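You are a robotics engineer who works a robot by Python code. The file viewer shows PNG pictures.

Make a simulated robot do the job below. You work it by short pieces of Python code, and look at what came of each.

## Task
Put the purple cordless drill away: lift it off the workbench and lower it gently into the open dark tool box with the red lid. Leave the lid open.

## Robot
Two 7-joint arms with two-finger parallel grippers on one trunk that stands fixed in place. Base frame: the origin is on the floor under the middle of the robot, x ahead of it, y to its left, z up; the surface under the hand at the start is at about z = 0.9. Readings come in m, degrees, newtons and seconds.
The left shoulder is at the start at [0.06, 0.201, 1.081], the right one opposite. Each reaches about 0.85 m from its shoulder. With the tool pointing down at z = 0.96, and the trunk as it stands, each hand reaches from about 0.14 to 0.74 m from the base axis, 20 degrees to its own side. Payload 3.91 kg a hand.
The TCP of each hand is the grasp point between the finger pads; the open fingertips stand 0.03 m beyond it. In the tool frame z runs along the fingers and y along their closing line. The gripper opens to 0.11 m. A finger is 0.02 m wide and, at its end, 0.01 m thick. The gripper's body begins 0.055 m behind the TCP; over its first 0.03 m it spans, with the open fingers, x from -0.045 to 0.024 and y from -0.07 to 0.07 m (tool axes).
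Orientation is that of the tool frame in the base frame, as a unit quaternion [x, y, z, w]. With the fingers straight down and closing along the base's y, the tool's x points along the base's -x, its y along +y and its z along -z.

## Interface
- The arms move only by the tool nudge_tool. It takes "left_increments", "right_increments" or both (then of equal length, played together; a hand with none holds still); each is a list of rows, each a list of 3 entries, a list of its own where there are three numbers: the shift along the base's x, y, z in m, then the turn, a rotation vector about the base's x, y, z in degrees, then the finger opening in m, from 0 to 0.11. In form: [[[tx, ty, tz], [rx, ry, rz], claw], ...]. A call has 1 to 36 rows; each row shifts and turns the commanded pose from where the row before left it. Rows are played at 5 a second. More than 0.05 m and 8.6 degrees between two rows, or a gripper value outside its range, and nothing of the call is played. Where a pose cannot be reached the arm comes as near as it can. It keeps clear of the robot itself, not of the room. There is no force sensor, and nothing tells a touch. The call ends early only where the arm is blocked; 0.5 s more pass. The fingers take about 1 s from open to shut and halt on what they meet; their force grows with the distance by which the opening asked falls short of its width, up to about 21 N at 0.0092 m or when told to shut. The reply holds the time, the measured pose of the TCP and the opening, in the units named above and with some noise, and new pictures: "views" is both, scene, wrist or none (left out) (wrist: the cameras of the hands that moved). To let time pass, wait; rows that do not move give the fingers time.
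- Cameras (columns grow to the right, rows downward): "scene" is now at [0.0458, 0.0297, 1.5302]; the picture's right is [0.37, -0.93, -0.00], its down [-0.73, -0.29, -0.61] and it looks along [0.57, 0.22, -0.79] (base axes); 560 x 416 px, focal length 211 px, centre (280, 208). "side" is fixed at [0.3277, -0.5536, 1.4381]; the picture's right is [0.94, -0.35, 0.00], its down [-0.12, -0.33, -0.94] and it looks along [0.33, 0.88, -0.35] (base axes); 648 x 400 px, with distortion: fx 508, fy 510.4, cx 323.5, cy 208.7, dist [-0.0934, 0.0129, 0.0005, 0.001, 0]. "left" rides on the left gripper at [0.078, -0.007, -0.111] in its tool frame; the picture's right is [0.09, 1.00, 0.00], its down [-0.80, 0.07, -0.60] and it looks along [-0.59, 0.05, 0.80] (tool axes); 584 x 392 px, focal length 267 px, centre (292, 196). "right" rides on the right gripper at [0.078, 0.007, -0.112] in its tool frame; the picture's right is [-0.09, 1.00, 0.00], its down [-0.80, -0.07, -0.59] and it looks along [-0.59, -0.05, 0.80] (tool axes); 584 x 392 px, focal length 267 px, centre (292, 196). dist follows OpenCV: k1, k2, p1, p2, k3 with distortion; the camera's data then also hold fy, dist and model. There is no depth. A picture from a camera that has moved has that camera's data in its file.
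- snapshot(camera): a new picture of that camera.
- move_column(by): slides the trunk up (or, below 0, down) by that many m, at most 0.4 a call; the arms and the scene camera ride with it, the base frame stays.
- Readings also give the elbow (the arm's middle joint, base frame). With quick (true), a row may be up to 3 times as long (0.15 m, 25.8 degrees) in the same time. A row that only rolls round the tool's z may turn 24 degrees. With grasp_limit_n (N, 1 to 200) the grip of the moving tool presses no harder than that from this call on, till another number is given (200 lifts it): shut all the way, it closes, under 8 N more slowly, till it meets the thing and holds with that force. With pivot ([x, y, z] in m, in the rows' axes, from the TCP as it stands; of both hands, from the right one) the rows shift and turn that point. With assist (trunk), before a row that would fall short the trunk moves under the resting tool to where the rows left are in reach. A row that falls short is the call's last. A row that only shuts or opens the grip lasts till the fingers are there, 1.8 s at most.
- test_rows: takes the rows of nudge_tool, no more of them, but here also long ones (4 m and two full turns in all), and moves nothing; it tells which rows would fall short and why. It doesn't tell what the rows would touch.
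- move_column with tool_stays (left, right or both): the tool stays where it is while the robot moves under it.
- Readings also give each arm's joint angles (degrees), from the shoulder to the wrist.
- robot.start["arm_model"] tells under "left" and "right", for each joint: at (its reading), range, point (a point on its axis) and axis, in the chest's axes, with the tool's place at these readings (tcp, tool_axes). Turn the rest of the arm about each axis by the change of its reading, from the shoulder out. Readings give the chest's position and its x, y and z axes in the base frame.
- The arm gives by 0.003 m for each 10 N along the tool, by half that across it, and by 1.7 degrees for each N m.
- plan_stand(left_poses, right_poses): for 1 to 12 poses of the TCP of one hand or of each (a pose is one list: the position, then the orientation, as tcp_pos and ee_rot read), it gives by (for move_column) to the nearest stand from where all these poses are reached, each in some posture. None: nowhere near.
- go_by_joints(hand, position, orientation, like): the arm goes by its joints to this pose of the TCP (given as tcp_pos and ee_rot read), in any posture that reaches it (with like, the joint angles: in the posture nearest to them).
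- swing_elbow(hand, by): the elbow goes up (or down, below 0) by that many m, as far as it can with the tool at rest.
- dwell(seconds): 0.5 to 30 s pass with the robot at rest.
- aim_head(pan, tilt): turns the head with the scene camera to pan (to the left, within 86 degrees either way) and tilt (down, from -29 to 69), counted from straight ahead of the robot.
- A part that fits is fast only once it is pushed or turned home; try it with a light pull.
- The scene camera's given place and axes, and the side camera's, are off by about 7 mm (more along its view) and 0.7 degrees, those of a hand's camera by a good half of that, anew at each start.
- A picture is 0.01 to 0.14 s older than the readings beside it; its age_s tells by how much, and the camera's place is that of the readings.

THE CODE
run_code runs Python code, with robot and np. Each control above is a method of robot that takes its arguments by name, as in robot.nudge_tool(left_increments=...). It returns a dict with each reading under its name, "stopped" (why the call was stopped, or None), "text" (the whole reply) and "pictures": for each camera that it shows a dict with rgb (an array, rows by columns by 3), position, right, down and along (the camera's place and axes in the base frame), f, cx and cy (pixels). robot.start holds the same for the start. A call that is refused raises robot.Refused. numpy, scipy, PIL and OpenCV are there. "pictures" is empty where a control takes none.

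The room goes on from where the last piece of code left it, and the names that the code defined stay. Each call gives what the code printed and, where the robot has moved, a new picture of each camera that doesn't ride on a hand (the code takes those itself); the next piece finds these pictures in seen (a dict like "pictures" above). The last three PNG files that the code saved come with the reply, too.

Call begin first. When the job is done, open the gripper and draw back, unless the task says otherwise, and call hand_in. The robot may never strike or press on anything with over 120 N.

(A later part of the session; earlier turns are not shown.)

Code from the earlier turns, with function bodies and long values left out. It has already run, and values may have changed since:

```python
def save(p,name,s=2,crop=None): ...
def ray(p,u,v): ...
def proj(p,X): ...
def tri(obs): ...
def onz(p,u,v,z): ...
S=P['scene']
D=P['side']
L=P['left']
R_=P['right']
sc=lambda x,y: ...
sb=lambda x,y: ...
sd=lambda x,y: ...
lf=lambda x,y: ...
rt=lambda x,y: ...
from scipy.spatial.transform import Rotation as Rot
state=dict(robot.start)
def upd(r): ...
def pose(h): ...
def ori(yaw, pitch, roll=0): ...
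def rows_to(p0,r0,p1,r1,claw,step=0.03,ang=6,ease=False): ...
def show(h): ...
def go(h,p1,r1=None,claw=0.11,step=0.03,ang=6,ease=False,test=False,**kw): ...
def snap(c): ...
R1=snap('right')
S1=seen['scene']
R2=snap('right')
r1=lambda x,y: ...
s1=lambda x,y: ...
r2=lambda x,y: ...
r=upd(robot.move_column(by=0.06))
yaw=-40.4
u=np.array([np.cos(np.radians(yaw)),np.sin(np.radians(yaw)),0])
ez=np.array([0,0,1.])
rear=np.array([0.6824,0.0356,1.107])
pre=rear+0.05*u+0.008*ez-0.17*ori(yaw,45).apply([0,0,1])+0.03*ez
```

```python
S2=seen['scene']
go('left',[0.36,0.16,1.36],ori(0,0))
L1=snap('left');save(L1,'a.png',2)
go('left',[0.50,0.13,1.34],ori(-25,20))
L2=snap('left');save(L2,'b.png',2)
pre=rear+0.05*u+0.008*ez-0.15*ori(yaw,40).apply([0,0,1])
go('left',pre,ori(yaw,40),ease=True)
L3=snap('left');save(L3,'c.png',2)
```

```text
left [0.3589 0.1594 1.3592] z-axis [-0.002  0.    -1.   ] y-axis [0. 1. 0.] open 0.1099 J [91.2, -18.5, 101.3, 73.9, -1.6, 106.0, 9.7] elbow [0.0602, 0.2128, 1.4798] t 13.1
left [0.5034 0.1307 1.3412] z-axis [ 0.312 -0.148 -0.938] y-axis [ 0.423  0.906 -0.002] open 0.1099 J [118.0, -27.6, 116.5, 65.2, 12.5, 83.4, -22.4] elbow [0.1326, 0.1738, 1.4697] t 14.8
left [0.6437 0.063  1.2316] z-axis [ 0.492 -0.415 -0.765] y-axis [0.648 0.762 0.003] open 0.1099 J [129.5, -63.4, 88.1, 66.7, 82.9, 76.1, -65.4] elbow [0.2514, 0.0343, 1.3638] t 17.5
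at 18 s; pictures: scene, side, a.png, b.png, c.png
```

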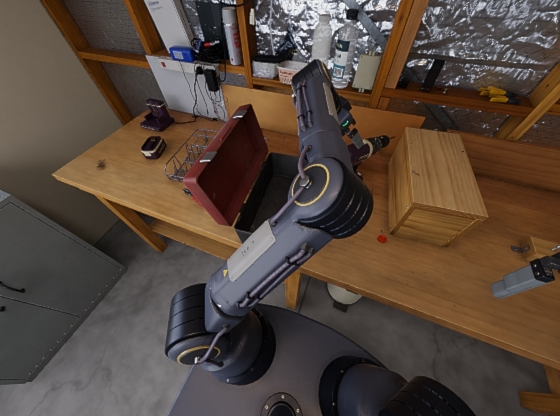

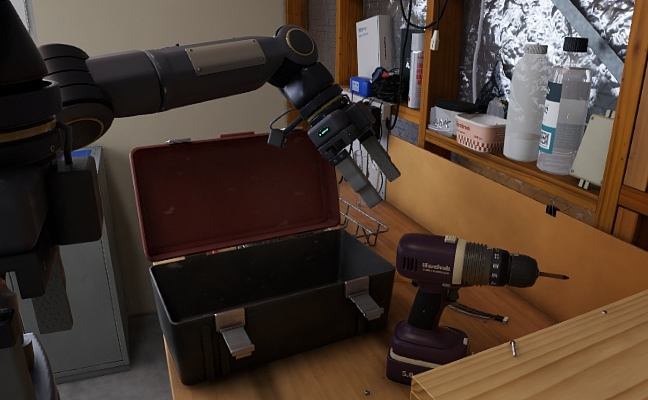

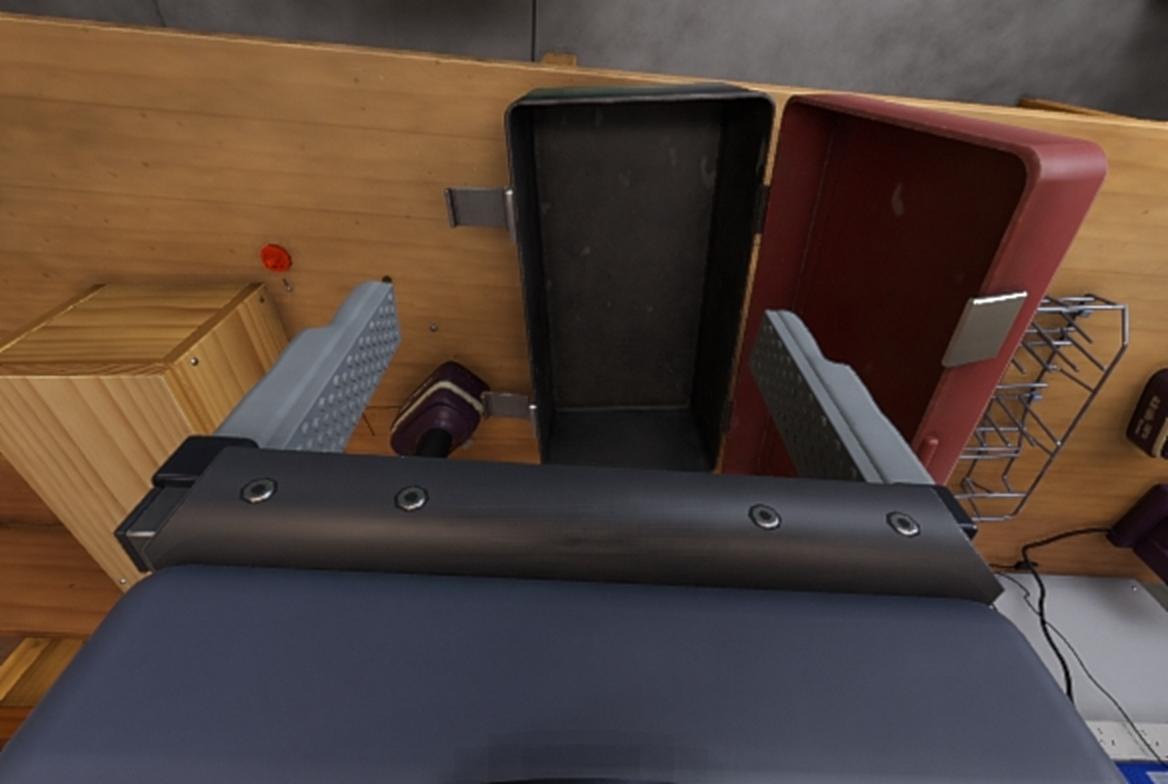

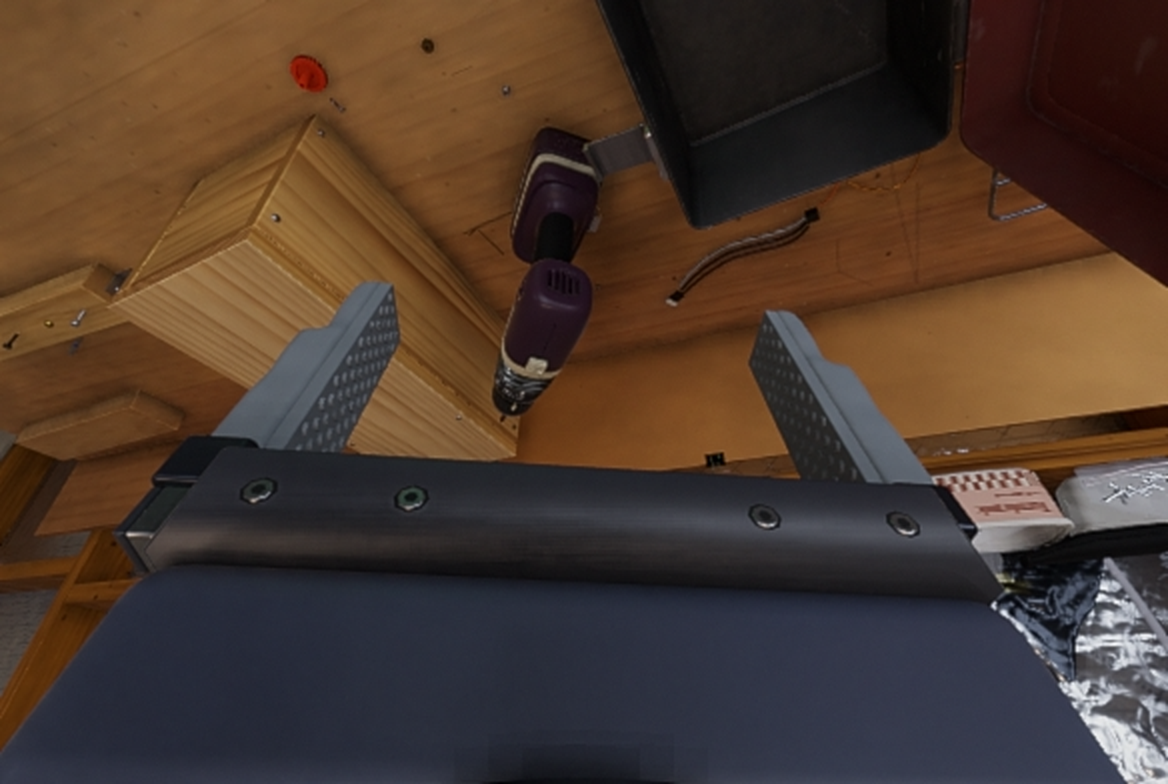

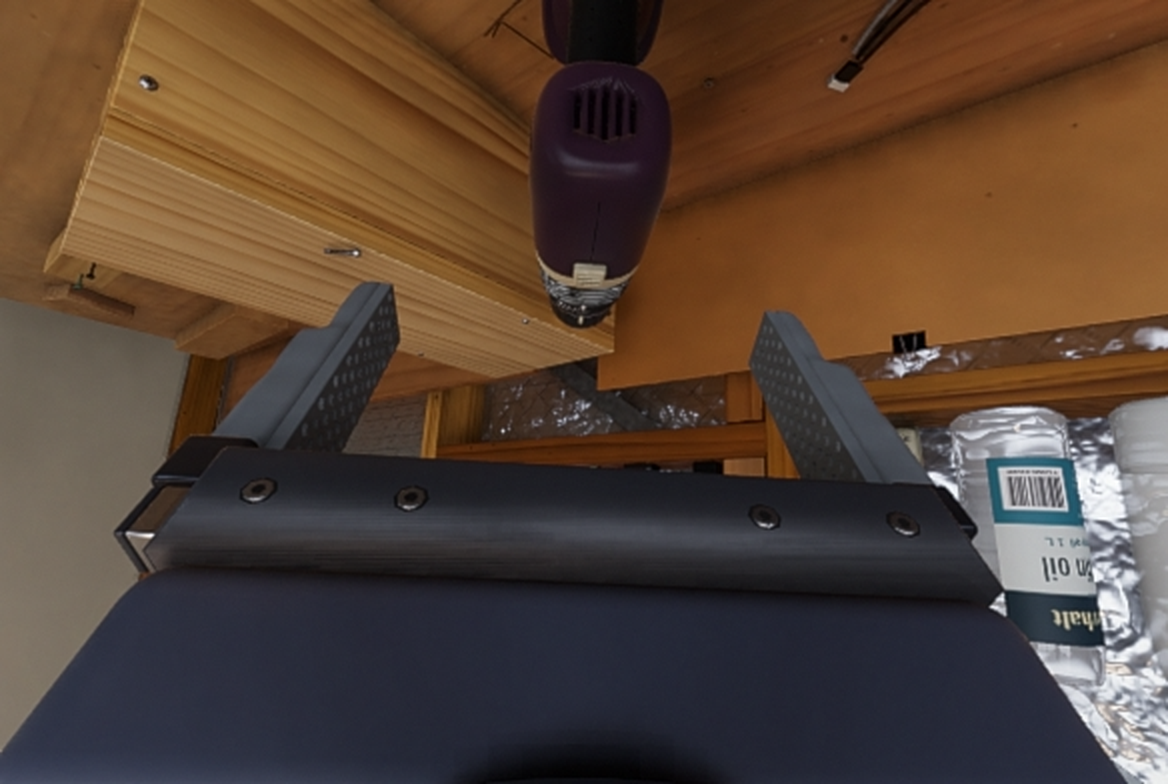

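```python
from scipy.optimize import least_squares
h2=lambda p,x,y:(p,x/2-.5,y/2-.5)
cams={'S':(S,'scene'),'S1':(S1,'scene'),'D':(D,'side'),'L':(L,'left'),'L1':(L1,'left'),'L2':(L2,'left'),'L3':(L3,'left'),'R':(R_,'right'),'R1':(R1,'right'),'R2':(R2,'right')}
grp={id(v[0]):v[1] for v in cams.values()}
pts={
'tip':[r1(88,931),r2(492,351),sd(836,312),s1(820,174),h2(L2,502,420)],
'switch':[r1(500,862),r2(565,295),sd(362,152),s1(487,216),h2(L2,537,366),h2(L3,590,273)],
'rear':[r2(614,180),h2(L2,563,281),h2(L3,605,110),s1(290,378)],
'led':[r1(343,478),r2(535,148),s1(435,575),sd(421,565)],
'nut':[sc(672,553),sb(900,988),rt(656,395),h2(R1,694,45),h2(L1,434,328),h2(L2,506,90)],
'red':[sc(893,703),lf(187,335),rt(473,342),h2(L1,276,258),h2(L2,309,73)],
'black':[sc(721,631),rt(603,348),h2(L2,428,45)],
'cable':[sc(655,274),sd(583,477),r2(680,198),h2(L2,671,301),h2(L3,838,84)],
'screw':[r2(152,60),h2(R1,466,99),h2(L1,194,361),h2(L2,275,217),h2(L3,148,83),lf(90,454)],
'nailhead':[r2(310,258),h2(R1,469,274),h2(L3,356,253),sd(611,570)],
'clip':[r2(726,384),h2(R1,674,435),h2(L2,715,460),h2(L3,909,342),sd(768,42)],
'mark':[r1(128,360),r2(479,129),h2(L2,503,253)],
'rimNR':[sc(435,714),sb(225,750),lf(382,219),rt(885,97),h2(L1,510,107)],
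'rimNL':[sc(107,638),sb(143,550),lf(647,213),h2(L1,771,97)],
'rimFL':[sc(300,253),sb(812,417),h2(L2,945,140),h2(R1,980,261)],
'rimFR':[sc(546,290),sb(997,552),h2(L2,697,226),r2(768,104),h2(R1,803,259)],
'flFL':[sc(317,372),h2(L1,690,408),h2(L2,886,65),h2(R1,946,173)],
'flFR':[h2(L1,553,409),h2(L2,690,145)],
}
G=['scene','side','left','right'];names=list(pts)
def corr(p,x):
    g=grp.get(id(p),p.get('grp'));d=x[G.index(g)*6:G.index(g)*6+6]
    M=np.array([p['right'],p['down'],p['along']]).T
    q=dict(p);q['position']=p['position']+M@d[:3];M2=M@Rot.from_rotvec(d[3:]).as_matrix()
    q['right'],q['down'],q['along']=M2.T;return q
sig=np.concatenate([[.005,.005,.008]+[np.radians(.5)]*3]*2+[[.003,.003,.004]+[np.radians(.3)]*3]*2)
def res(x):
    o=[x[:24]/sig]
    for i,k in enumerate(names):
        X=x[24+3*i:27+3*i]
        for p,a,b in pts[k]: o.append((proj(corr(p,x),X)[0]-[a,b])/0.8)
    return np.concatenate(o)
x0=np.r_[np.zeros(24),np.concatenate([tri(pts[k])[0] for k in names])]
sol=least_squares(res,x0,loss='soft_l1',x_scale=0.01);xs=sol.x
print(np.sqrt(np.mean(sol.fun**2)))
for i,g in enumerate(G):print(g,xs[6*i:6*i+3].round(4),np.degrees(xs[6*i+3:6*i+6]).round(2))
W={k:xs[24+3*i:27+3*i] for i,k in enumerate(names)}
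for k in names:print(k,W[k].round(4))
def C(p,g=None):
    if g: p=dict(p);p['grp']=g
    return corr(p,xs)
d=W['tip']-W['rear'];print('heading',np.degrees(np.arctan2(d[1],d[0])),np.linalg.norm(d))
print('floor near',onz(C(L1),533/2,110/2,0.903),onz(C(L1),722/2,103/2,0.903))
save(L3,'a.png',5,(230,0,370,180))
```

```text
0.5096532348259126
scene [ 0.0008 -0.0006  0.0022] [-0.54 -0.65  0.32]
side [ 0.0032 -0.0011 -0.0073] [-0.34  0.14 -0.17]
left [ 0.0016 -0.001  -0.0046] [0.24 0.21 0.28]
right [ 0.0045  0.0008 -0.0025] [0.36 0.33 0.07]
tip [ 0.8633 -0.1112  1.1063]
switch [ 0.7351 -0.0036  1.1414]
rear [0.6785 0.0428 1.1068]
led [ 0.7631 -0.0312  0.9757]
nut [ 0.6133 -0.0016  0.8996]
red [ 0.5361 -0.1696  0.9011]
black [ 0.5538 -0.0502  0.9002]
cable [0.9477 0.084  0.9005]
screw [ 0.581  -0.1884  1.0489]
nailhead [ 0.7061 -0.1852  1.0911]
clip [1.0427 0.108  1.1019]
mark [ 0.7957 -0.0999  0.8984]
rimNR [0.3451 0.1044 1.018 ]
rimNL [0.3227 0.3015 1.0194]
rimFL [0.7137 0.3459 1.018 ]
rimFR [0.7323 0.1473 1.0202]
flFL [0.701  0.3313 0.9098]
flFR [0.7328 0.1517 0.8902]
heading -39.80205293725368 0.24046473853157851
floor near [0.3638 0.115  0.903 ] [0.3425 0.294  0.903 ]
at 18 s; pictures: a.png
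```

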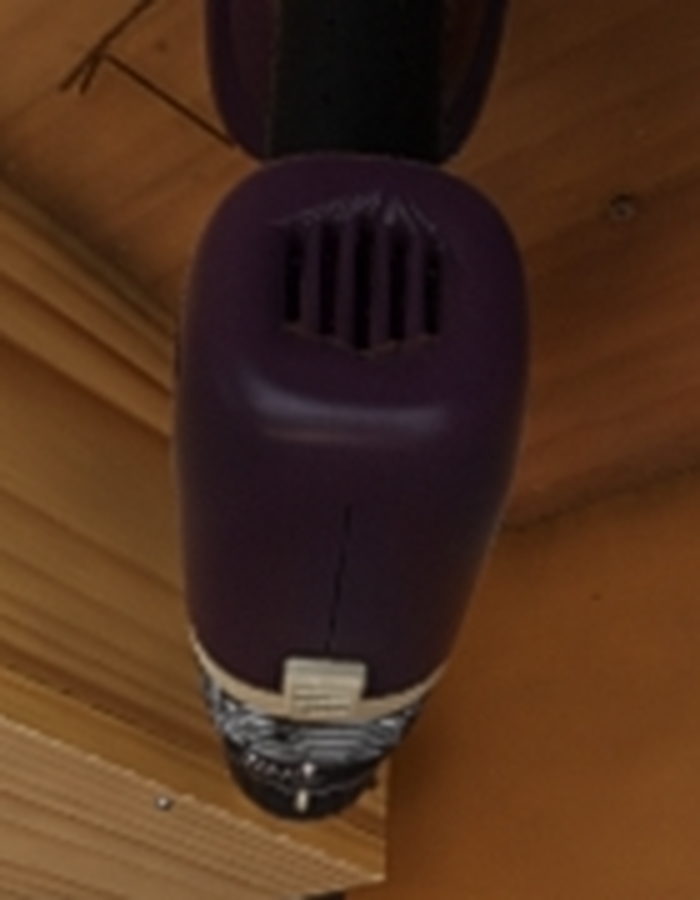

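```python
yaw=-39.8
u=np.array([np.cos(np.radians(yaw)),np.sin(np.radians(yaw)),0]); n=np.array([-u[1],u[0],0])
rear=W['rear'].copy()
def onplane(ob,off=0):
    o,d=ray(C(ob[0]),ob[1],ob[2]);t=((rear+off*n-o)@n)/(d@n);X=o+t*d
    return np.round([(X-rear)@u,X[2]],4)
for k,xy,off in [('rear top',(165,145),0),('top mid',(270,135),0.01),('switch',(362,152),0),('ring',(390,240),-0.03),('dirswitch',(345,340),-0.022),('trigger',(375,380),-0.005),('handle top back',(236,365),0),('handle top front',(335,415),0),('handle bot back',(192,492),0),('handle bot front',(312,505),0),('batt rear',(108,690),-0.025),('batt front',(437,570),0),('chuck front',(712,295),0),('vent',(200,255),-0.028),('gear end',(520,270),-0.025),('head bottom',(200,315),-0.015),('thing',(220,335),0)]:
    print(k,onplane(sd(*xy),off))
# head width from L3
for x,y in [(173,430),(530,330),(188,620),(452,660)]:
    X=onz(C(L3),230+x/5-.5,y/5-.5,1.112);print(((X-rear)@u).round(4),((X-rear)@n).round(4))
# battery outline from R1 (z of band ~0.945)
for x,y in [(560,80),(268,270),(660,250)]:
    X=onz(C(R1),*r1(x,y)[1:],0.905);print('batt',((X-rear)@u).round(4),((X-rear)@n).round(4))
print('latch',onz(C(L2),584/2,143/2,0.985),onz(C(L2),600/2,177/2,0.985), tri([h2(C(L2),584,143),h2(C(R1),770,152),h2(C(L1),484,392)]),tri([h2(C(L2),600,177),h2(C(R1),760,186),h2(C(L1),486,417)]))
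r=upd(robot.swing_elbow(hand='left',by=0.08));show('left')
```

```text
rear top [0.0017 1.1343]
top mid [0.0388 1.1396]
switch [0.0732 1.1422]
ring [0.0878 1.1236]
dirswitch [0.0756 1.0776]
trigger [0.087  1.0536]
handle top back [0.0346 1.0474]
handle top front [0.0735 1.033 ]
handle bot back [0.0217 0.9875]
handle bot front [0.0686 0.9915]
batt rear [-0.0022  0.9035]
batt front [0.1186 0.9725]
chuck front [0.1991 1.1059]
vent [0.0217 1.1058]
gear end [0.1325 1.117 ]
head bottom [0.0215 1.0745]
thing [0.0276 1.0592]
0.0353 -0.0308
0.0028 0.0275
0.1041 -0.0302
0.1143 0.0331
batt -0.0005 -0.0336
batt 0.1135 -0.0367
batt 0.0046 0.0491
latch [0.6417 0.0702 0.985 ] [0.6778 0.0726 0.985 ] (array([0.6433, 0.0703, 0.9819]), [0.0016, 0.0009, 0.0017]) (array([0.6729, 0.0741, 0.9912]), [0.0007, 0.0009, 0.0009])
left [0.6438 0.063  1.2316] z-axis [ 0.492 -0.415 -0.765] y-axis [0.648 0.762 0.003] open 0.1099 J [129.5, -63.4, 88.2, 66.7, 82.8, 76.1, -65.3] elbow [0.2514, 0.0365, 1.3659] t 18.0
at 18 s; pictures: scene, side
```

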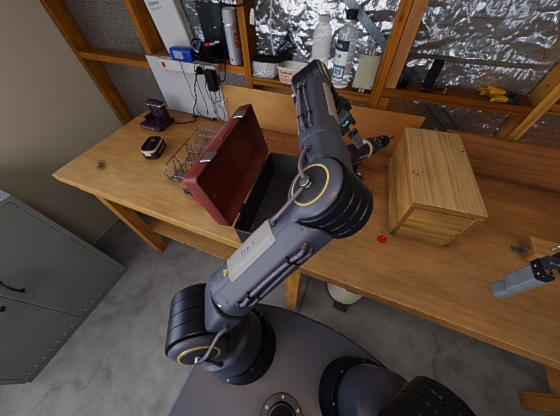

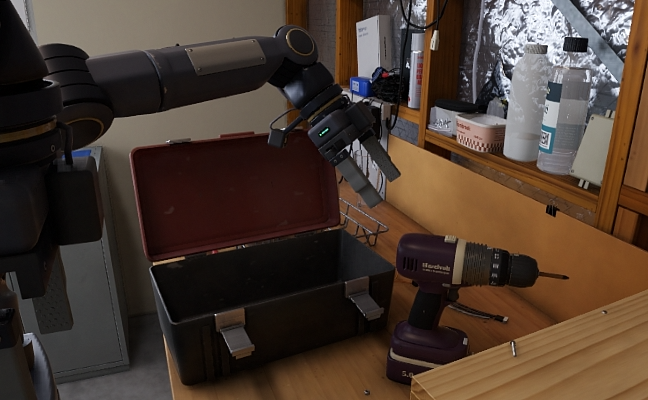

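```python
g=rear+0.062*u; g[2]=1.116
Rg=ori(yaw,40)
bc=(W['rimNR']+W['rimNL']+W['rimFL']+W['rimFR'])/4
db=(W['rimFL']+W['rimFR']-W['rimNR']-W['rimNL']); byaw=np.degrees(np.arctan2(db[1],db[0]));ub=np.array([np.cos(np.radians(byaw)),np.sin(np.radians(byaw)),0]);nb=np.array([-ub[1],ub[0],0])
print(g,bc,byaw)
pl=bc-0.035*ub;pl[2]=1.12
Rp=ori(byaw,40)
way=[(g,Rg),(g+[0,0,0.03],Rg),(g+[-0.015,-0.015,0.10],Rg),(g+[-0.07,-0.015,0.17],Rg),(np.r_[pl[:2],1.286],Rp),(pl,Rp),(pl-0.15*Rp.apply([0,0,1]),Rp)]
def path_rows(h,way,claw):
    p,r=pose(h);rows=[]
    for p1,r1_ in way:
        rows.append([(np.array(p1)-p).tolist(),(r1_*r.inv()).as_rotvec(degrees=True).tolist(),claw]);p,r=np.array(p1),r1_
    return rows
print(robot.test_rows(left_increments=path_rows('left',way,0.11)))
```

```text
[0.7261526  0.00306713 1.116     ] [0.52844223 0.22478435 1.01890554] 6.395913114535041
{'stopped': None, 'text': 'left hand would fall short: row 1, 2, 3, 4 (row 1: joint 1 at its end (1 is at the shoulder); short by 0.154 m and 0.0 degrees; another posture of the arm reaches the last pose; with assist the robot looks for a place from which the rows are in reach)', 'left hand would fall short': 'row 1, 2, 3, 4 (row 1: joint 1 at its end (1 is at the shoulder); short by 0.154 m and 0.0 degrees; another posture of the arm reaches the last pose; with assist the robot looks for a place from which the rows are in reach)', 'pictures': {}}
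at 18 s; pictures: scene, side
```

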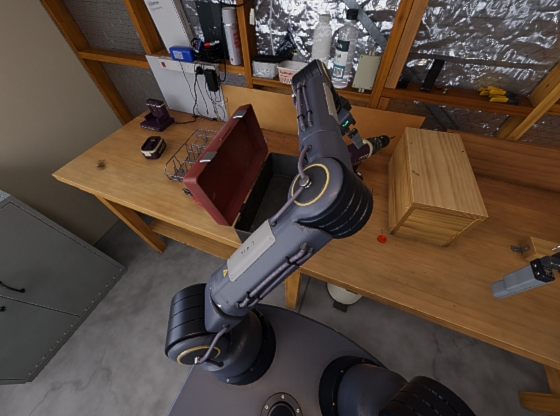

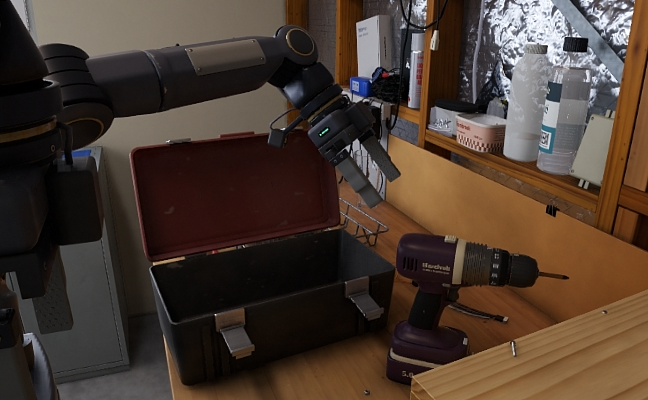

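```python
AM=robot.start['arm_model']['left']
def fk(q,allp=False):
    Rm=np.eye(3);t=np.zeros(3);P_=[]
    for i in range(7):
        a=np.array(AM['axis'][i]);a=a/np.linalg.norm(a);p=np.array(AM['point'][i])
        P_.append(Rm@p+t)
        Ri=Rot.from_rotvec(a*np.radians(q[i]-AM['at'][i])).as_matrix()
        t=Rm@(p-Ri@p)+t;Rm=Rm@Ri
    cp=np.array(state['chest position']);CA=np.array(state['chest axes']).T
    tcp=cp+CA@(Rm@np.array(AM['tcp'])+t);Rt=CA@Rm@np.array(AM['tool_axes']).T
    if allp:return tcp,Rot.from_matrix(Rt),[cp+CA@p for p in P_]
    return tcp,Rot.from_matrix(Rt)
print(fk(state['left_joint angles'])[0],state['left_tcp_pos'])
lo,hi=np.array(AM['range']).T
def ik(p,r,q0,w=1e-4):
    def f(q):
        a,b=fk(q);return np.r_[(a-p),0.2*(b*r.inv()).as_rotvec(),w*np.radians(q-q0)*10]
    s=least_squares(f,np.clip(q0,lo+1,hi-1),bounds=(lo,hi));return s.x,np.linalg.norm(s.fun[:6])
np.set_printoptions(suppress=True,precision=3,linewidth=150)
for q0 in [np.array([0,30,0,60,0,60,0.]),np.array([-20,45,-20,60,0,60,0.])]:
  print('seed',q0)
  for p,r in [(pre,Rg)]+way:
    q,e=ik(p,r,q0);print(q.round(0),round(e,4),fk(q,True)[2][3])
mid=np.array([0.40,0.20,1.40]);Rm_=ori(-10,10)
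print(ik(mid,Rm_,np.array([0,0,0,70,0,90,0.])))
```

```text
[0.64182664 0.06373187 1.23178891] [0.6438, 0.063, 1.2316]
seed [ 0. 30.  0. 60.  0. 60.  0.]
[-10.  36.  10.  66.  -9.  48. -25.] 0.0 [0.256 0.263 1.41 ]
[-12.  58.   7.  49. -10.  42. -26.] 0.0 [0.341 0.205 1.329]
[-13.  57.   7.  46.  -9.  47. -25.] 0.0 [0.336 0.202 1.336]
[-18.  54.   5.  40.  -9.  55. -22.] 0.0 [0.321 0.188 1.357]
[-22.  43.   6.  48. -11.  59. -17.] 0.0 [0.275 0.204 1.403]
[-11.   2.   8.  98. -41.  52.  35.] 0.0 [0.07  0.314 1.46 ]
[-16.  12.  -9. 119. -68.  24.  64.] 0.0001 [0.126 0.296 1.459]
[  2. -13.  21. 120. -40.  45.  41.] 0.0 [-0.017  0.311  1.452]
seed [-20.  45. -20.  60.   0.  60.   0.]
[-17.  36.  -4.  66.   3.  48. -32.] 0.0 [0.248 0.239 1.42 ]
[-16.  58.  -2.  49.   2.  42. -31.] 0.0 [0.336 0.188 1.336]
[-17.  57.  -4.  46.   3.  46. -30.] 0.0 [0.331 0.184 1.343]
[-22.  54.  -6.  40.   3.  55. -26.] 0.0 [0.314 0.171 1.363]
[-28.  43.  -8.  48.   1.  58. -22.] 0.0 [0.265 0.184 1.41 ]
[-30.   2. -13.  98. -40.  52.  34.] 0.0 [0.069 0.311 1.461]
[-64.  24. -68. 119.  -6.  11.  11.] 0.0 [0.121 0.191 1.474]
[-20. -12.   3. 120. -46.  49.  46.] 0.0 [-0.006  0.337  1.444]
(array([-18.552,   7.714,   9.696,  63.775, -22.987, 106.894,   9.317]), np.float64(5.184858672009011e-06))
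at 18 s; pictures: none, as the robot has not moved
```

```python
go('left',[0.50,0.13,1.35],ori(-25,20))
go('left',[0.33,0.20,1.39],ori(0,0))
qa=np.array(state['left_joint angles'])
mid=np.array([0.42,0.18,1.38]);Rm_=ori(-15,15)
qb,e=ik(mid,Rm_,np.array([-15,10,0,70,0,90,0.]));print(qb,e)
for k in np.linspace(0,1,9):
    a,b,Pp=fk(qa+(qb-qa)*k,True);print(a,Pp[3],Pp[5])
```

```text
left [0.502 0.135 1.347] z-axis [ 0.307 -0.143 -0.941] y-axis [0.422 0.907 0.   ] open 0.1099 J [115.8, -52.1, 71.0, 64.1, 53.5, 99.4, -44.9] elbow [0.176, 0.0464, 1.4193] t 20.5
left [0.326 0.199 1.389] z-axis [ 0.002 -0.002 -1.   ] y-axis [-0.002  1.    -0.002] open 0.1099 J [91.6, -39.1, 61.3, 72.2, 19.0, 115.3, -22.8] elbow [0.0665, 0.0926, 1.4594] t 22.5
[-23.752   7.238   3.413  69.106 -21.188  96.982   5.716] 2.922011593248279e-06
[0.325 0.199 1.389] [0.066 0.089 1.46 ] [0.325 0.199 1.594]
[0.299 0.216 1.419] [0.018 0.126 1.468] [0.273 0.221 1.622]
[0.285 0.238 1.434] [-0.012  0.172  1.47 ] [0.241 0.252 1.634]
[0.287 0.26  1.438] [-0.023  0.219  1.468] [0.233 0.285 1.634]
[0.303 0.274 1.432] [-0.017  0.262  1.464] [0.246 0.307 1.626]
[0.33  0.274 1.42 ] [0.004 0.295 1.46 ] [0.275 0.312 1.614]
[0.363 0.259 1.406] [0.034 0.313 1.458] [0.311 0.295 1.601]
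[0.395 0.226 1.392] [0.068 0.314 1.459] [0.345 0.254 1.589]
[0.42 0.18 1.38] [0.099 0.298 1.462] [0.369 0.194 1.578]
at 23 s; pictures: scene, side
```

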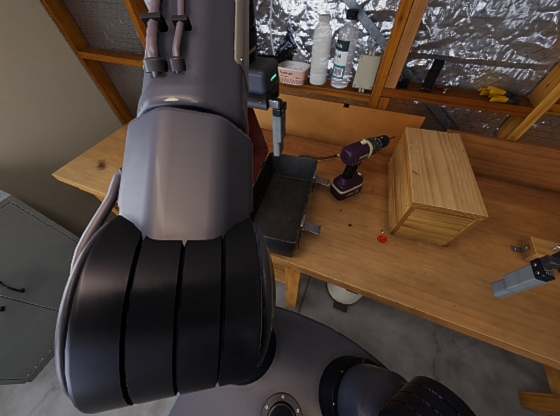

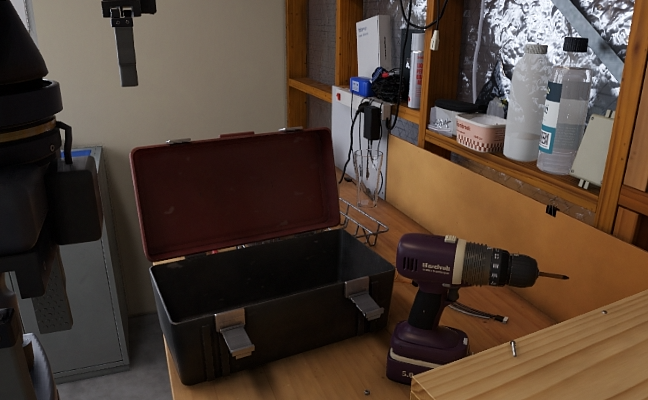

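```python
r=upd(robot.go_by_joints(hand='left',position=mid.tolist(),orientation=Rm_.as_quat().tolist(),like=qb.tolist()));print(r['stopped']);show('left')
pre=g-0.13*Rg.apply([0,0,1])
print(robot.test_rows(left_increments=path_rows('left',[(pre,Rg)]+way,0.11))['text'])
```

```text
None
left [0.42 0.18 1.38] z-axis [ 0.249 -0.07  -0.966] y-axis [ 0.257  0.966 -0.004] open 0.1099 J [-22.6, 7.1, 5.0, 69.3, -21.3, 97.1, 6.4] elbow [0.101, 0.3011, 1.4608] t 26.7
every row is in reach
at 27 s; pictures: scene, side
```

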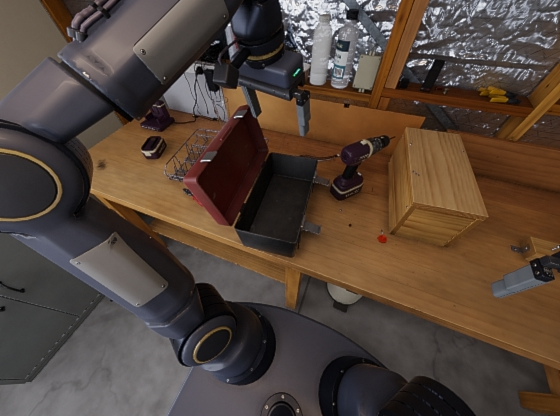

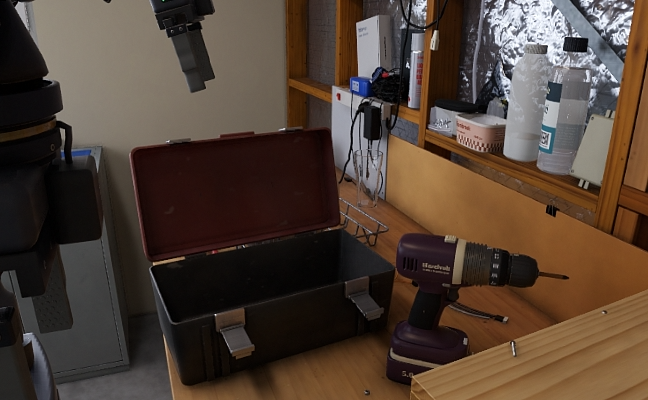

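```python
go('left',pre,Rg,ease=True)
go('left',g-0.065*Rg.apply([0,0,1]),Rg,step=0.02,ease=True)
L4=snap('left');save(L4,'a.png',2)
D4=snap('side');save(D4,'b.png',4,(300,120,600,400))
print(proj(C(L4,'left'),[W['switch'],W['rear']])*2+1)
```

```text
left [0.66  0.056 1.213] z-axis [ 0.495 -0.406 -0.768] y-axis [0.64  0.768 0.006] open 0.1099 J [-9.5, 38.9, 11.0, 64.1, -11.4, 47.0, -23.6] elbow [0.2697, 0.2589, 1.401] t 30.1
left [0.698 0.031 1.168] z-axis [ 0.496 -0.413 -0.764] y-axis [ 0.639  0.769 -0.001] open 0.1099 J [-10.1, 48.4, 10.5, 57.2, -11.9, 44.3, -24.0] elbow [0.3114, 0.2397, 1.3698] t 32.2
[[569.268 350.216]
 [586.447 128.369]]
at 32 s; pictures: scene, side, a.png, b.png
```

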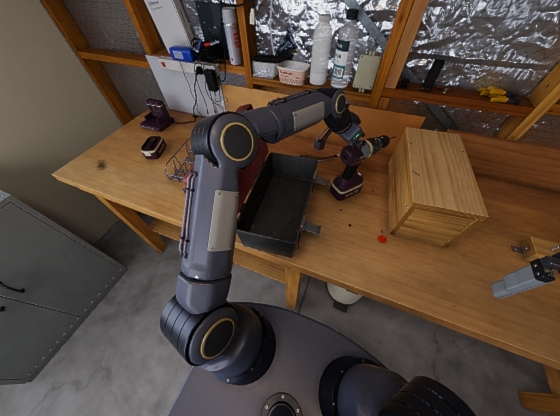

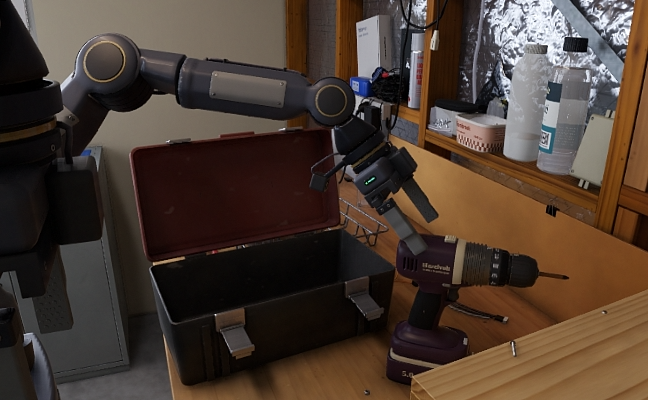

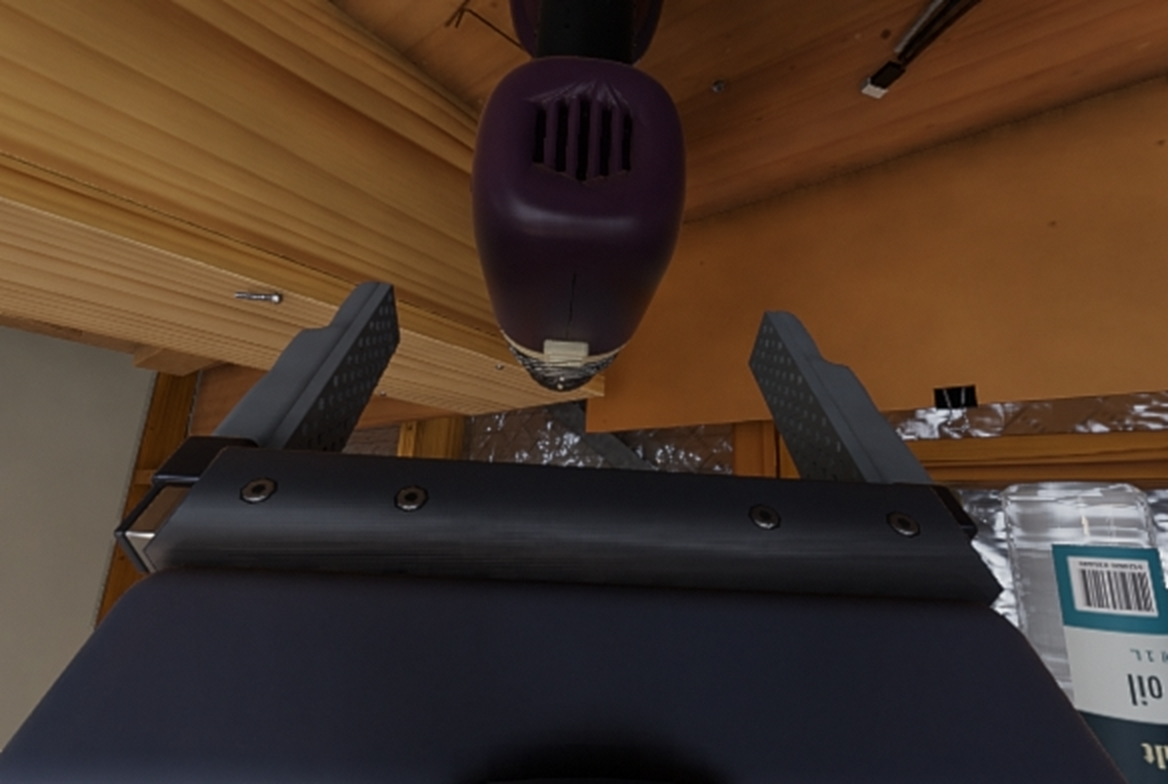

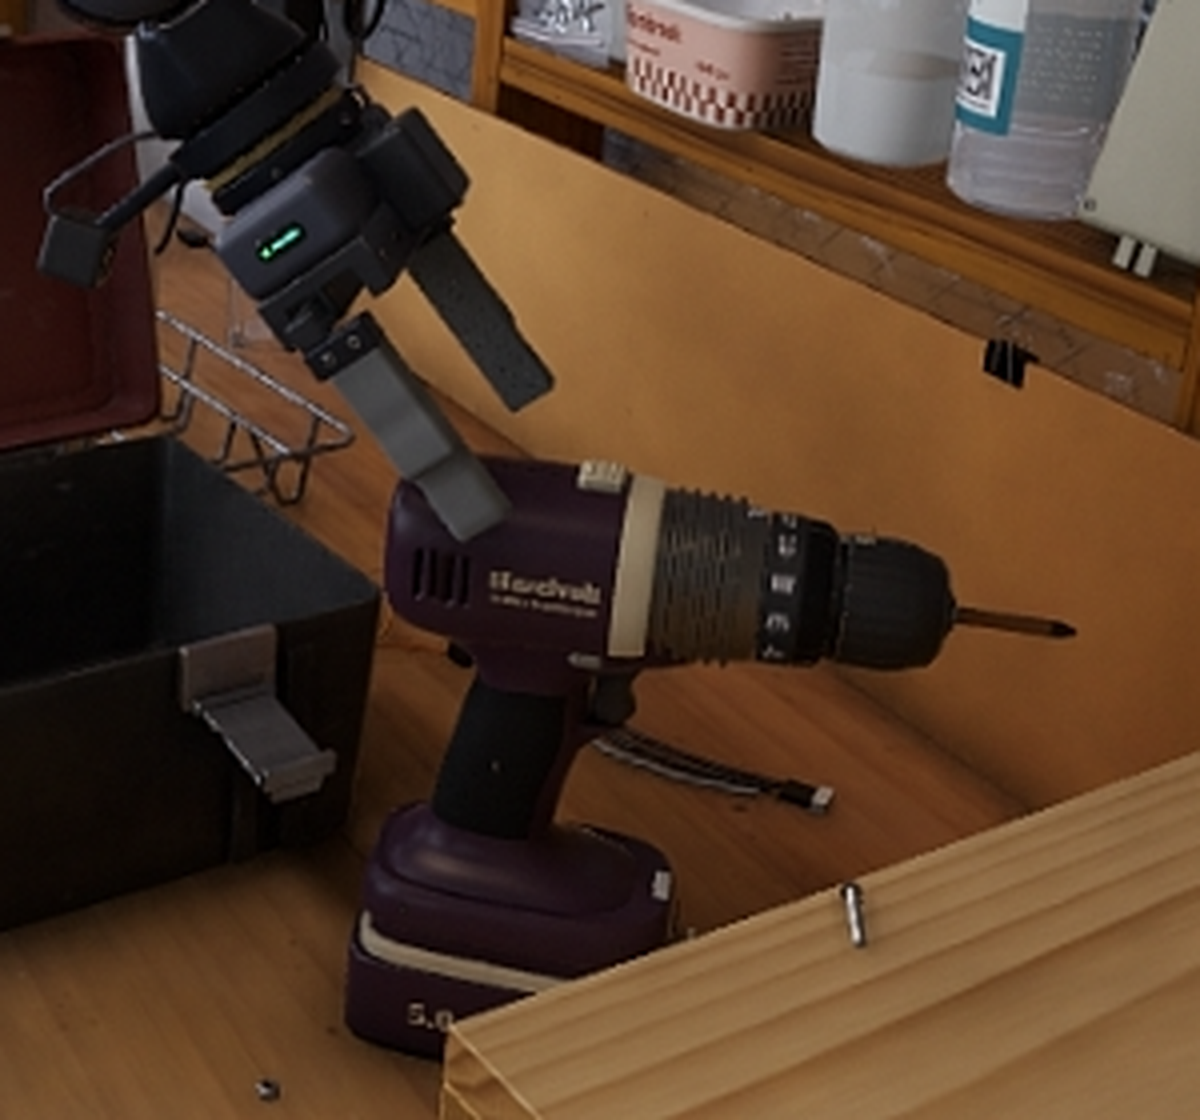

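```python
np.set_printoptions(precision=4)
go('left',g-0.015*Rg.apply([0,0,1]),Rg,step=0.012,ease=True)
go('left',g,Rg,step=0.006)
print(g)
L5=snap('left');save(L5,'a.png',2)
D5=snap('side');save(D5,'b.png',5,(340,150,580,400))
```

```text
left [0.718  0.0076 1.128 ] z-axis [ 0.498 -0.41  -0.765] y-axis [0.638 0.77  0.003] open 0.1099 J [-11.0, 55.2, 9.8, 53.0, -12.5, 41.6, -23.7] elbow [0.3332, 0.219, 1.342] t 34.4
left [0.7242 0.0034 1.1161] z-axis [ 0.489 -0.416 -0.767] y-axis [ 0.645  0.764 -0.004] open 0.1099 J [-10.8, 57.9, 10.3, 49.8, -12.2, 42.6, -24.7] elbow [0.3404, 0.2126, 1.3294] t 35.9
[0.7262 0.0031 1.116 ]
at 36 s; pictures: scene, side, a.png, b.png
```

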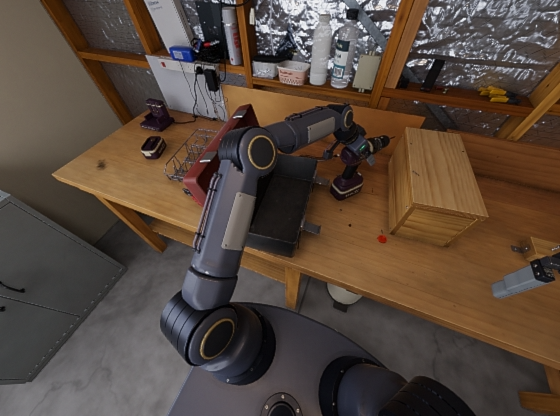

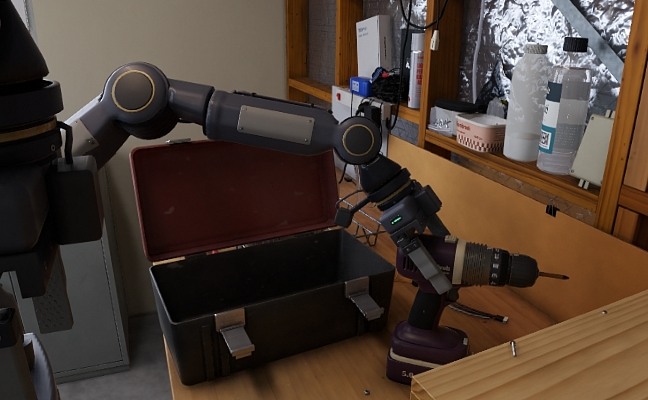

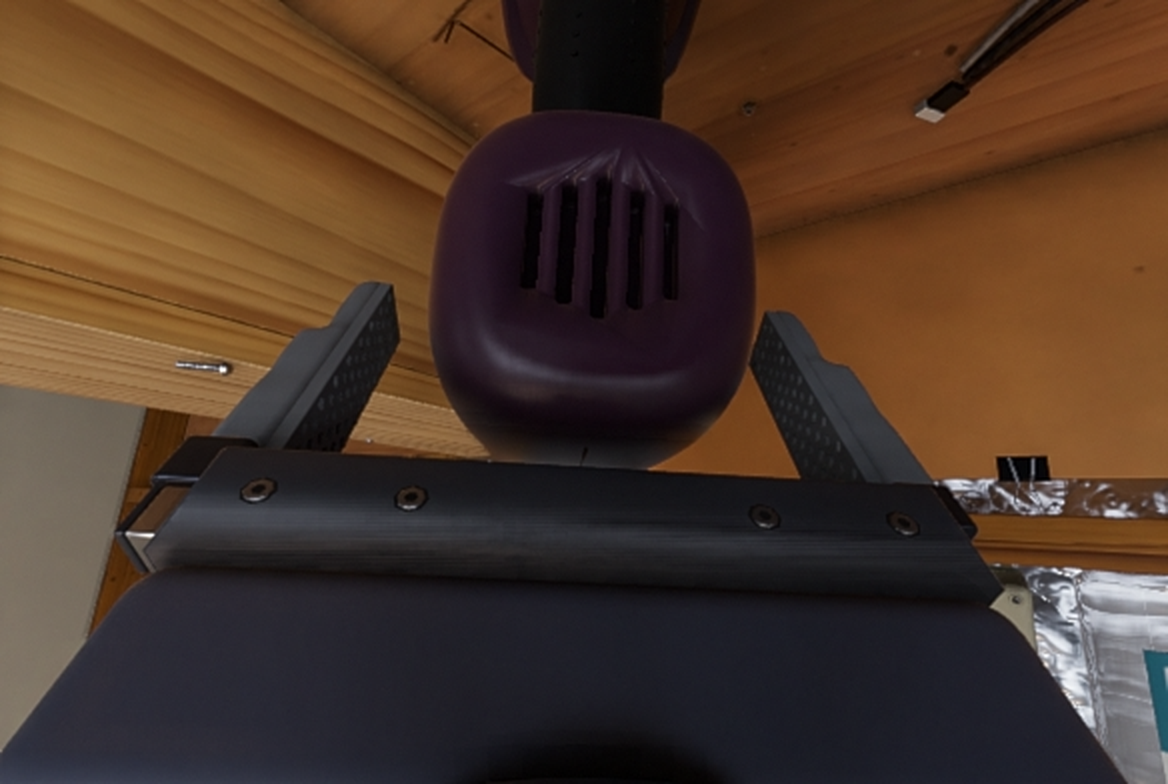

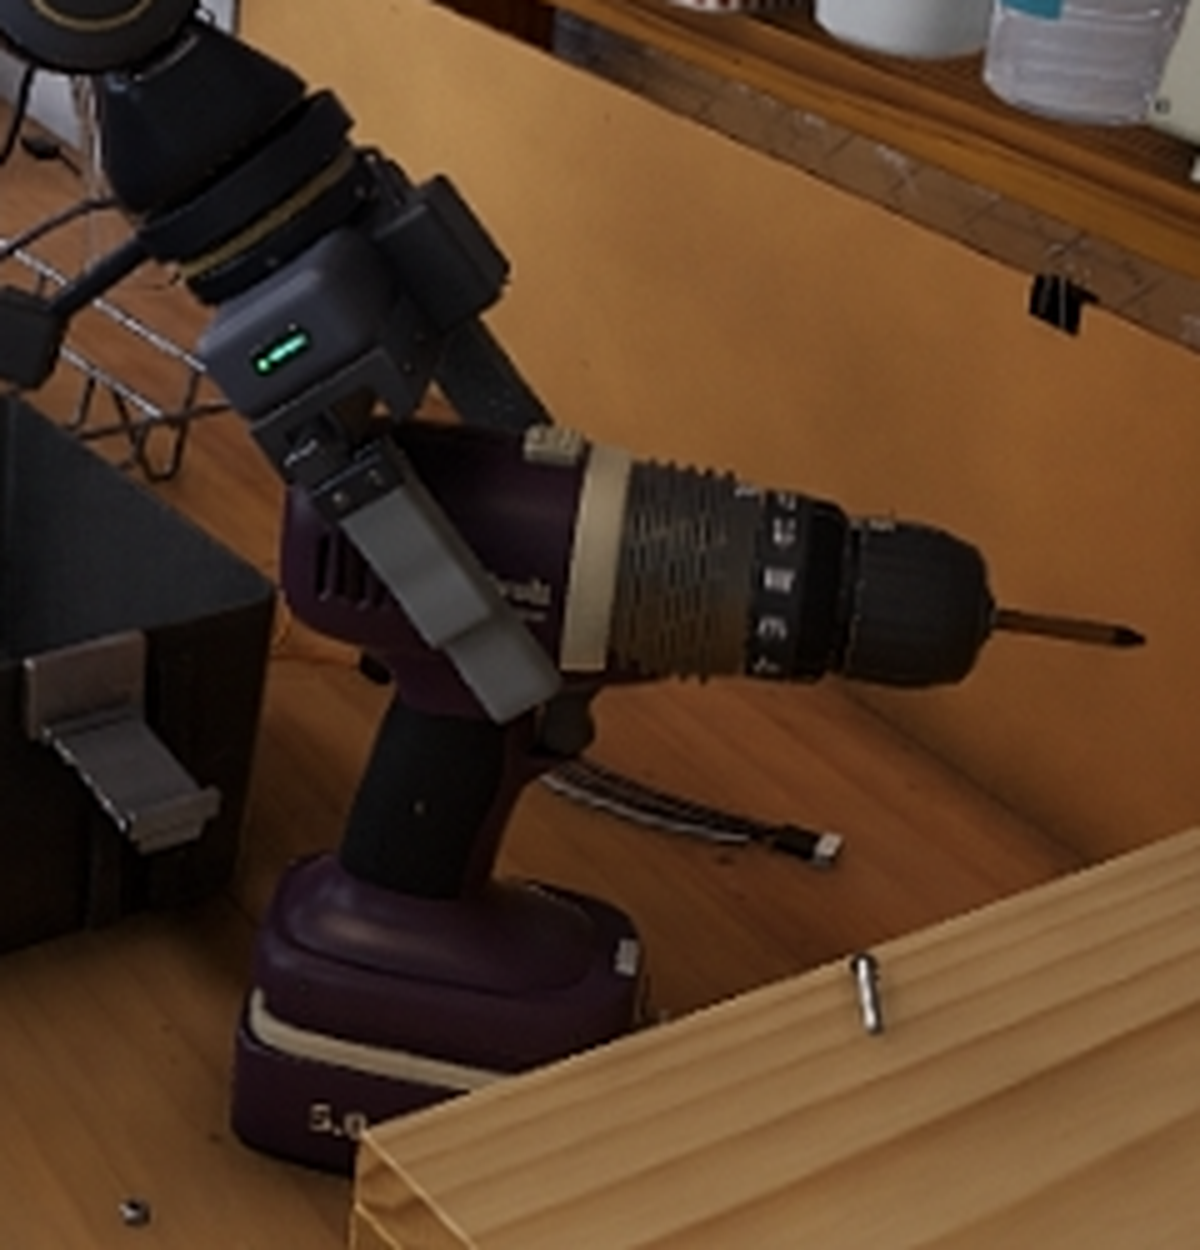

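```python
Z=[0,0,0]
upd(robot.nudge_tool(left_increments=[[(0.0012*u).tolist(),Z,0.095],[Z,Z,0.083],[Z,Z,0.072],[Z,Z,0.072]]));show('left')
L5=snap('left');save(L5,'a.png',2)
D5=snap('side');save(D5,'b.png',8,(380,200,500,330))
```

```text
left [0.7261 0.0024 1.116 ] z-axis [ 0.488 -0.414 -0.768] y-axis [ 0.645  0.765 -0.003] open 0.0719 J [-11.0, 58.3, 10.2, 49.1, -12.3, 43.1, -24.7] elbow [0.3428, 0.2099, 1.3259] t 37.2
at 37 s; pictures: scene, side, a.png, b.png
```

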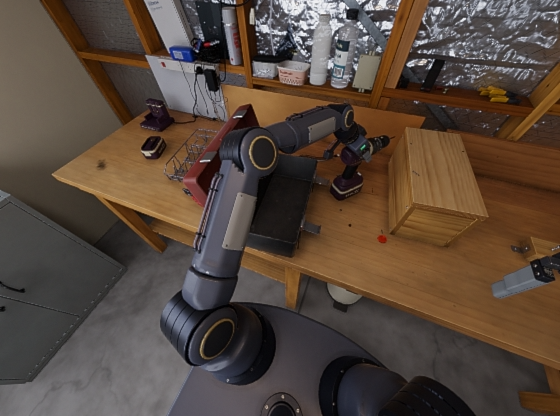

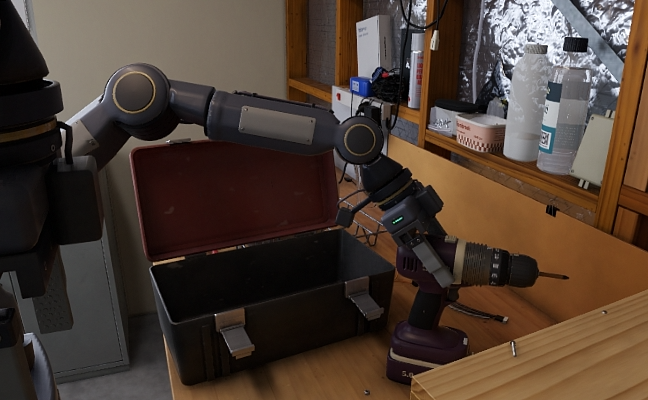

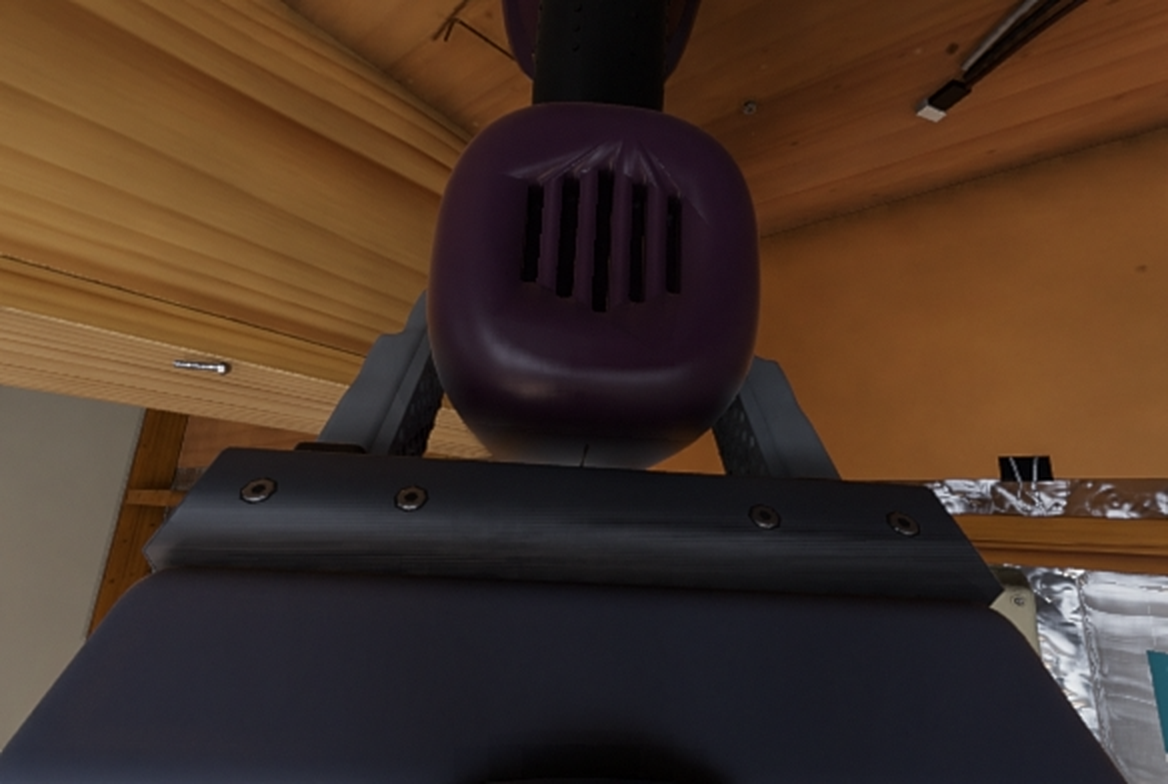

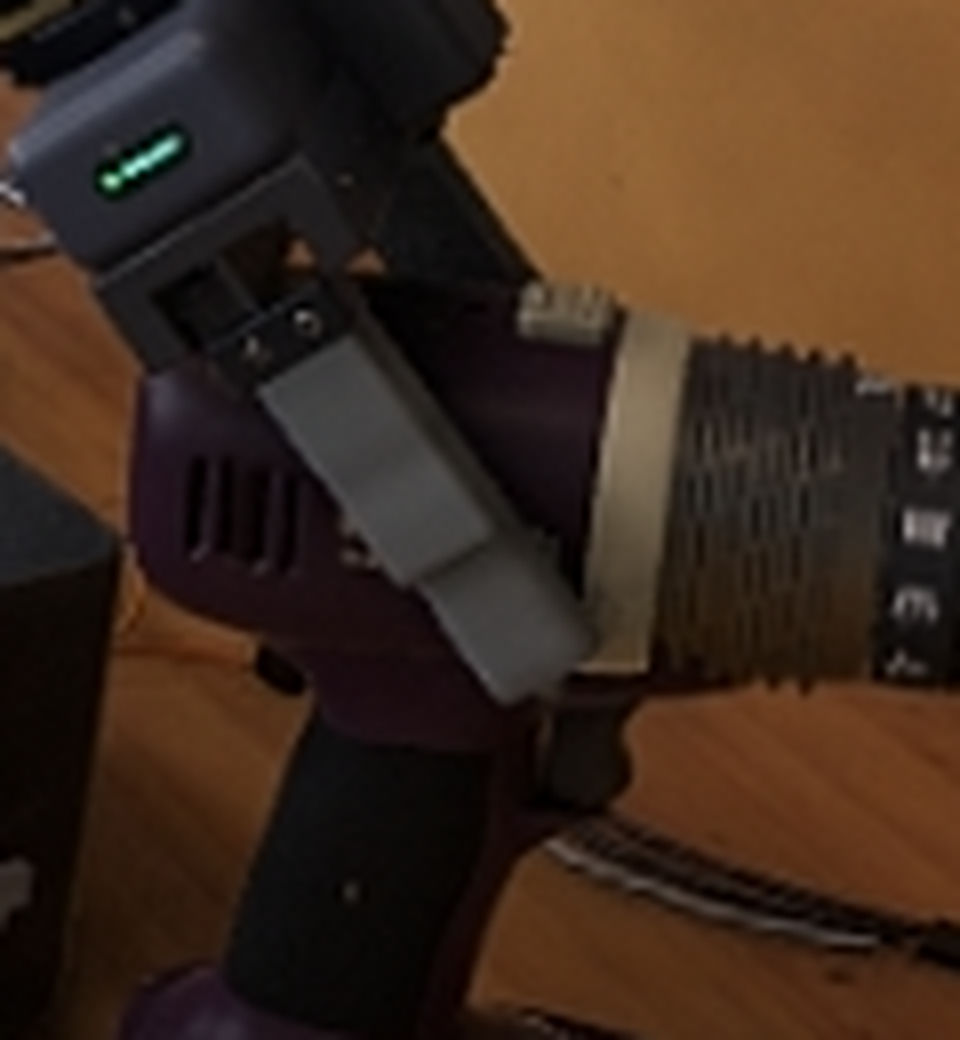

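```python
upd(robot.nudge_tool(left_increments=[[Z,Z,0.064],[Z,Z,0.058],[Z,Z,0.05],[Z,Z,0.0],[Z,Z,0.0]]));show('left')
gp,gr=pose('left')
L6=snap('left');D6=snap('side');save(D6,'a.png',4,(340,150,600,400))
upd(robot.nudge_tool(left_increments=[[[0,0,d],Z,0.0] for d in [.001,.002,.003,.004,.004,.004,.003,.002,0]]));show('left')
upd(robot.dwell(seconds=1.0));show('left')
L7=snap('left');D7=snap('side');save(D7,'b.png',4,(340,150,600,400))
save(np.hstack([L6['rgb'],L7['rgb']]),'c.png',1.3)
```

```text
left [0.7263 0.0024 1.1161] z-axis [ 0.489 -0.416 -0.767] y-axis [ 0.645  0.764 -0.004] open 0.0623 J [-10.9, 58.3, 10.3, 49.1, -12.2, 43.0, -24.7] elbow [0.3428, 0.2099, 1.3259] t 39.0
left [0.728  0.0022 1.1393] z-axis [ 0.484 -0.414 -0.771] y-axis [ 0.644  0.765 -0.007] open 0.0623 J [-11.9, 57.2, 10.2, 47.1, -12.2, 46.3, -24.2] elbow [0.3392, 0.2084, 1.333] t 41.3
left [0.7279 0.0021 1.1395] z-axis [ 0.484 -0.414 -0.771] y-axis [ 0.644  0.765 -0.007] open 0.0623 J [-11.9, 57.2, 10.2, 47.1, -12.2, 46.3, -24.2] elbow [0.3392, 0.2084, 1.333] t 42.3
at 42 s; pictures: scene, side, a.png, b.png, c.png
```

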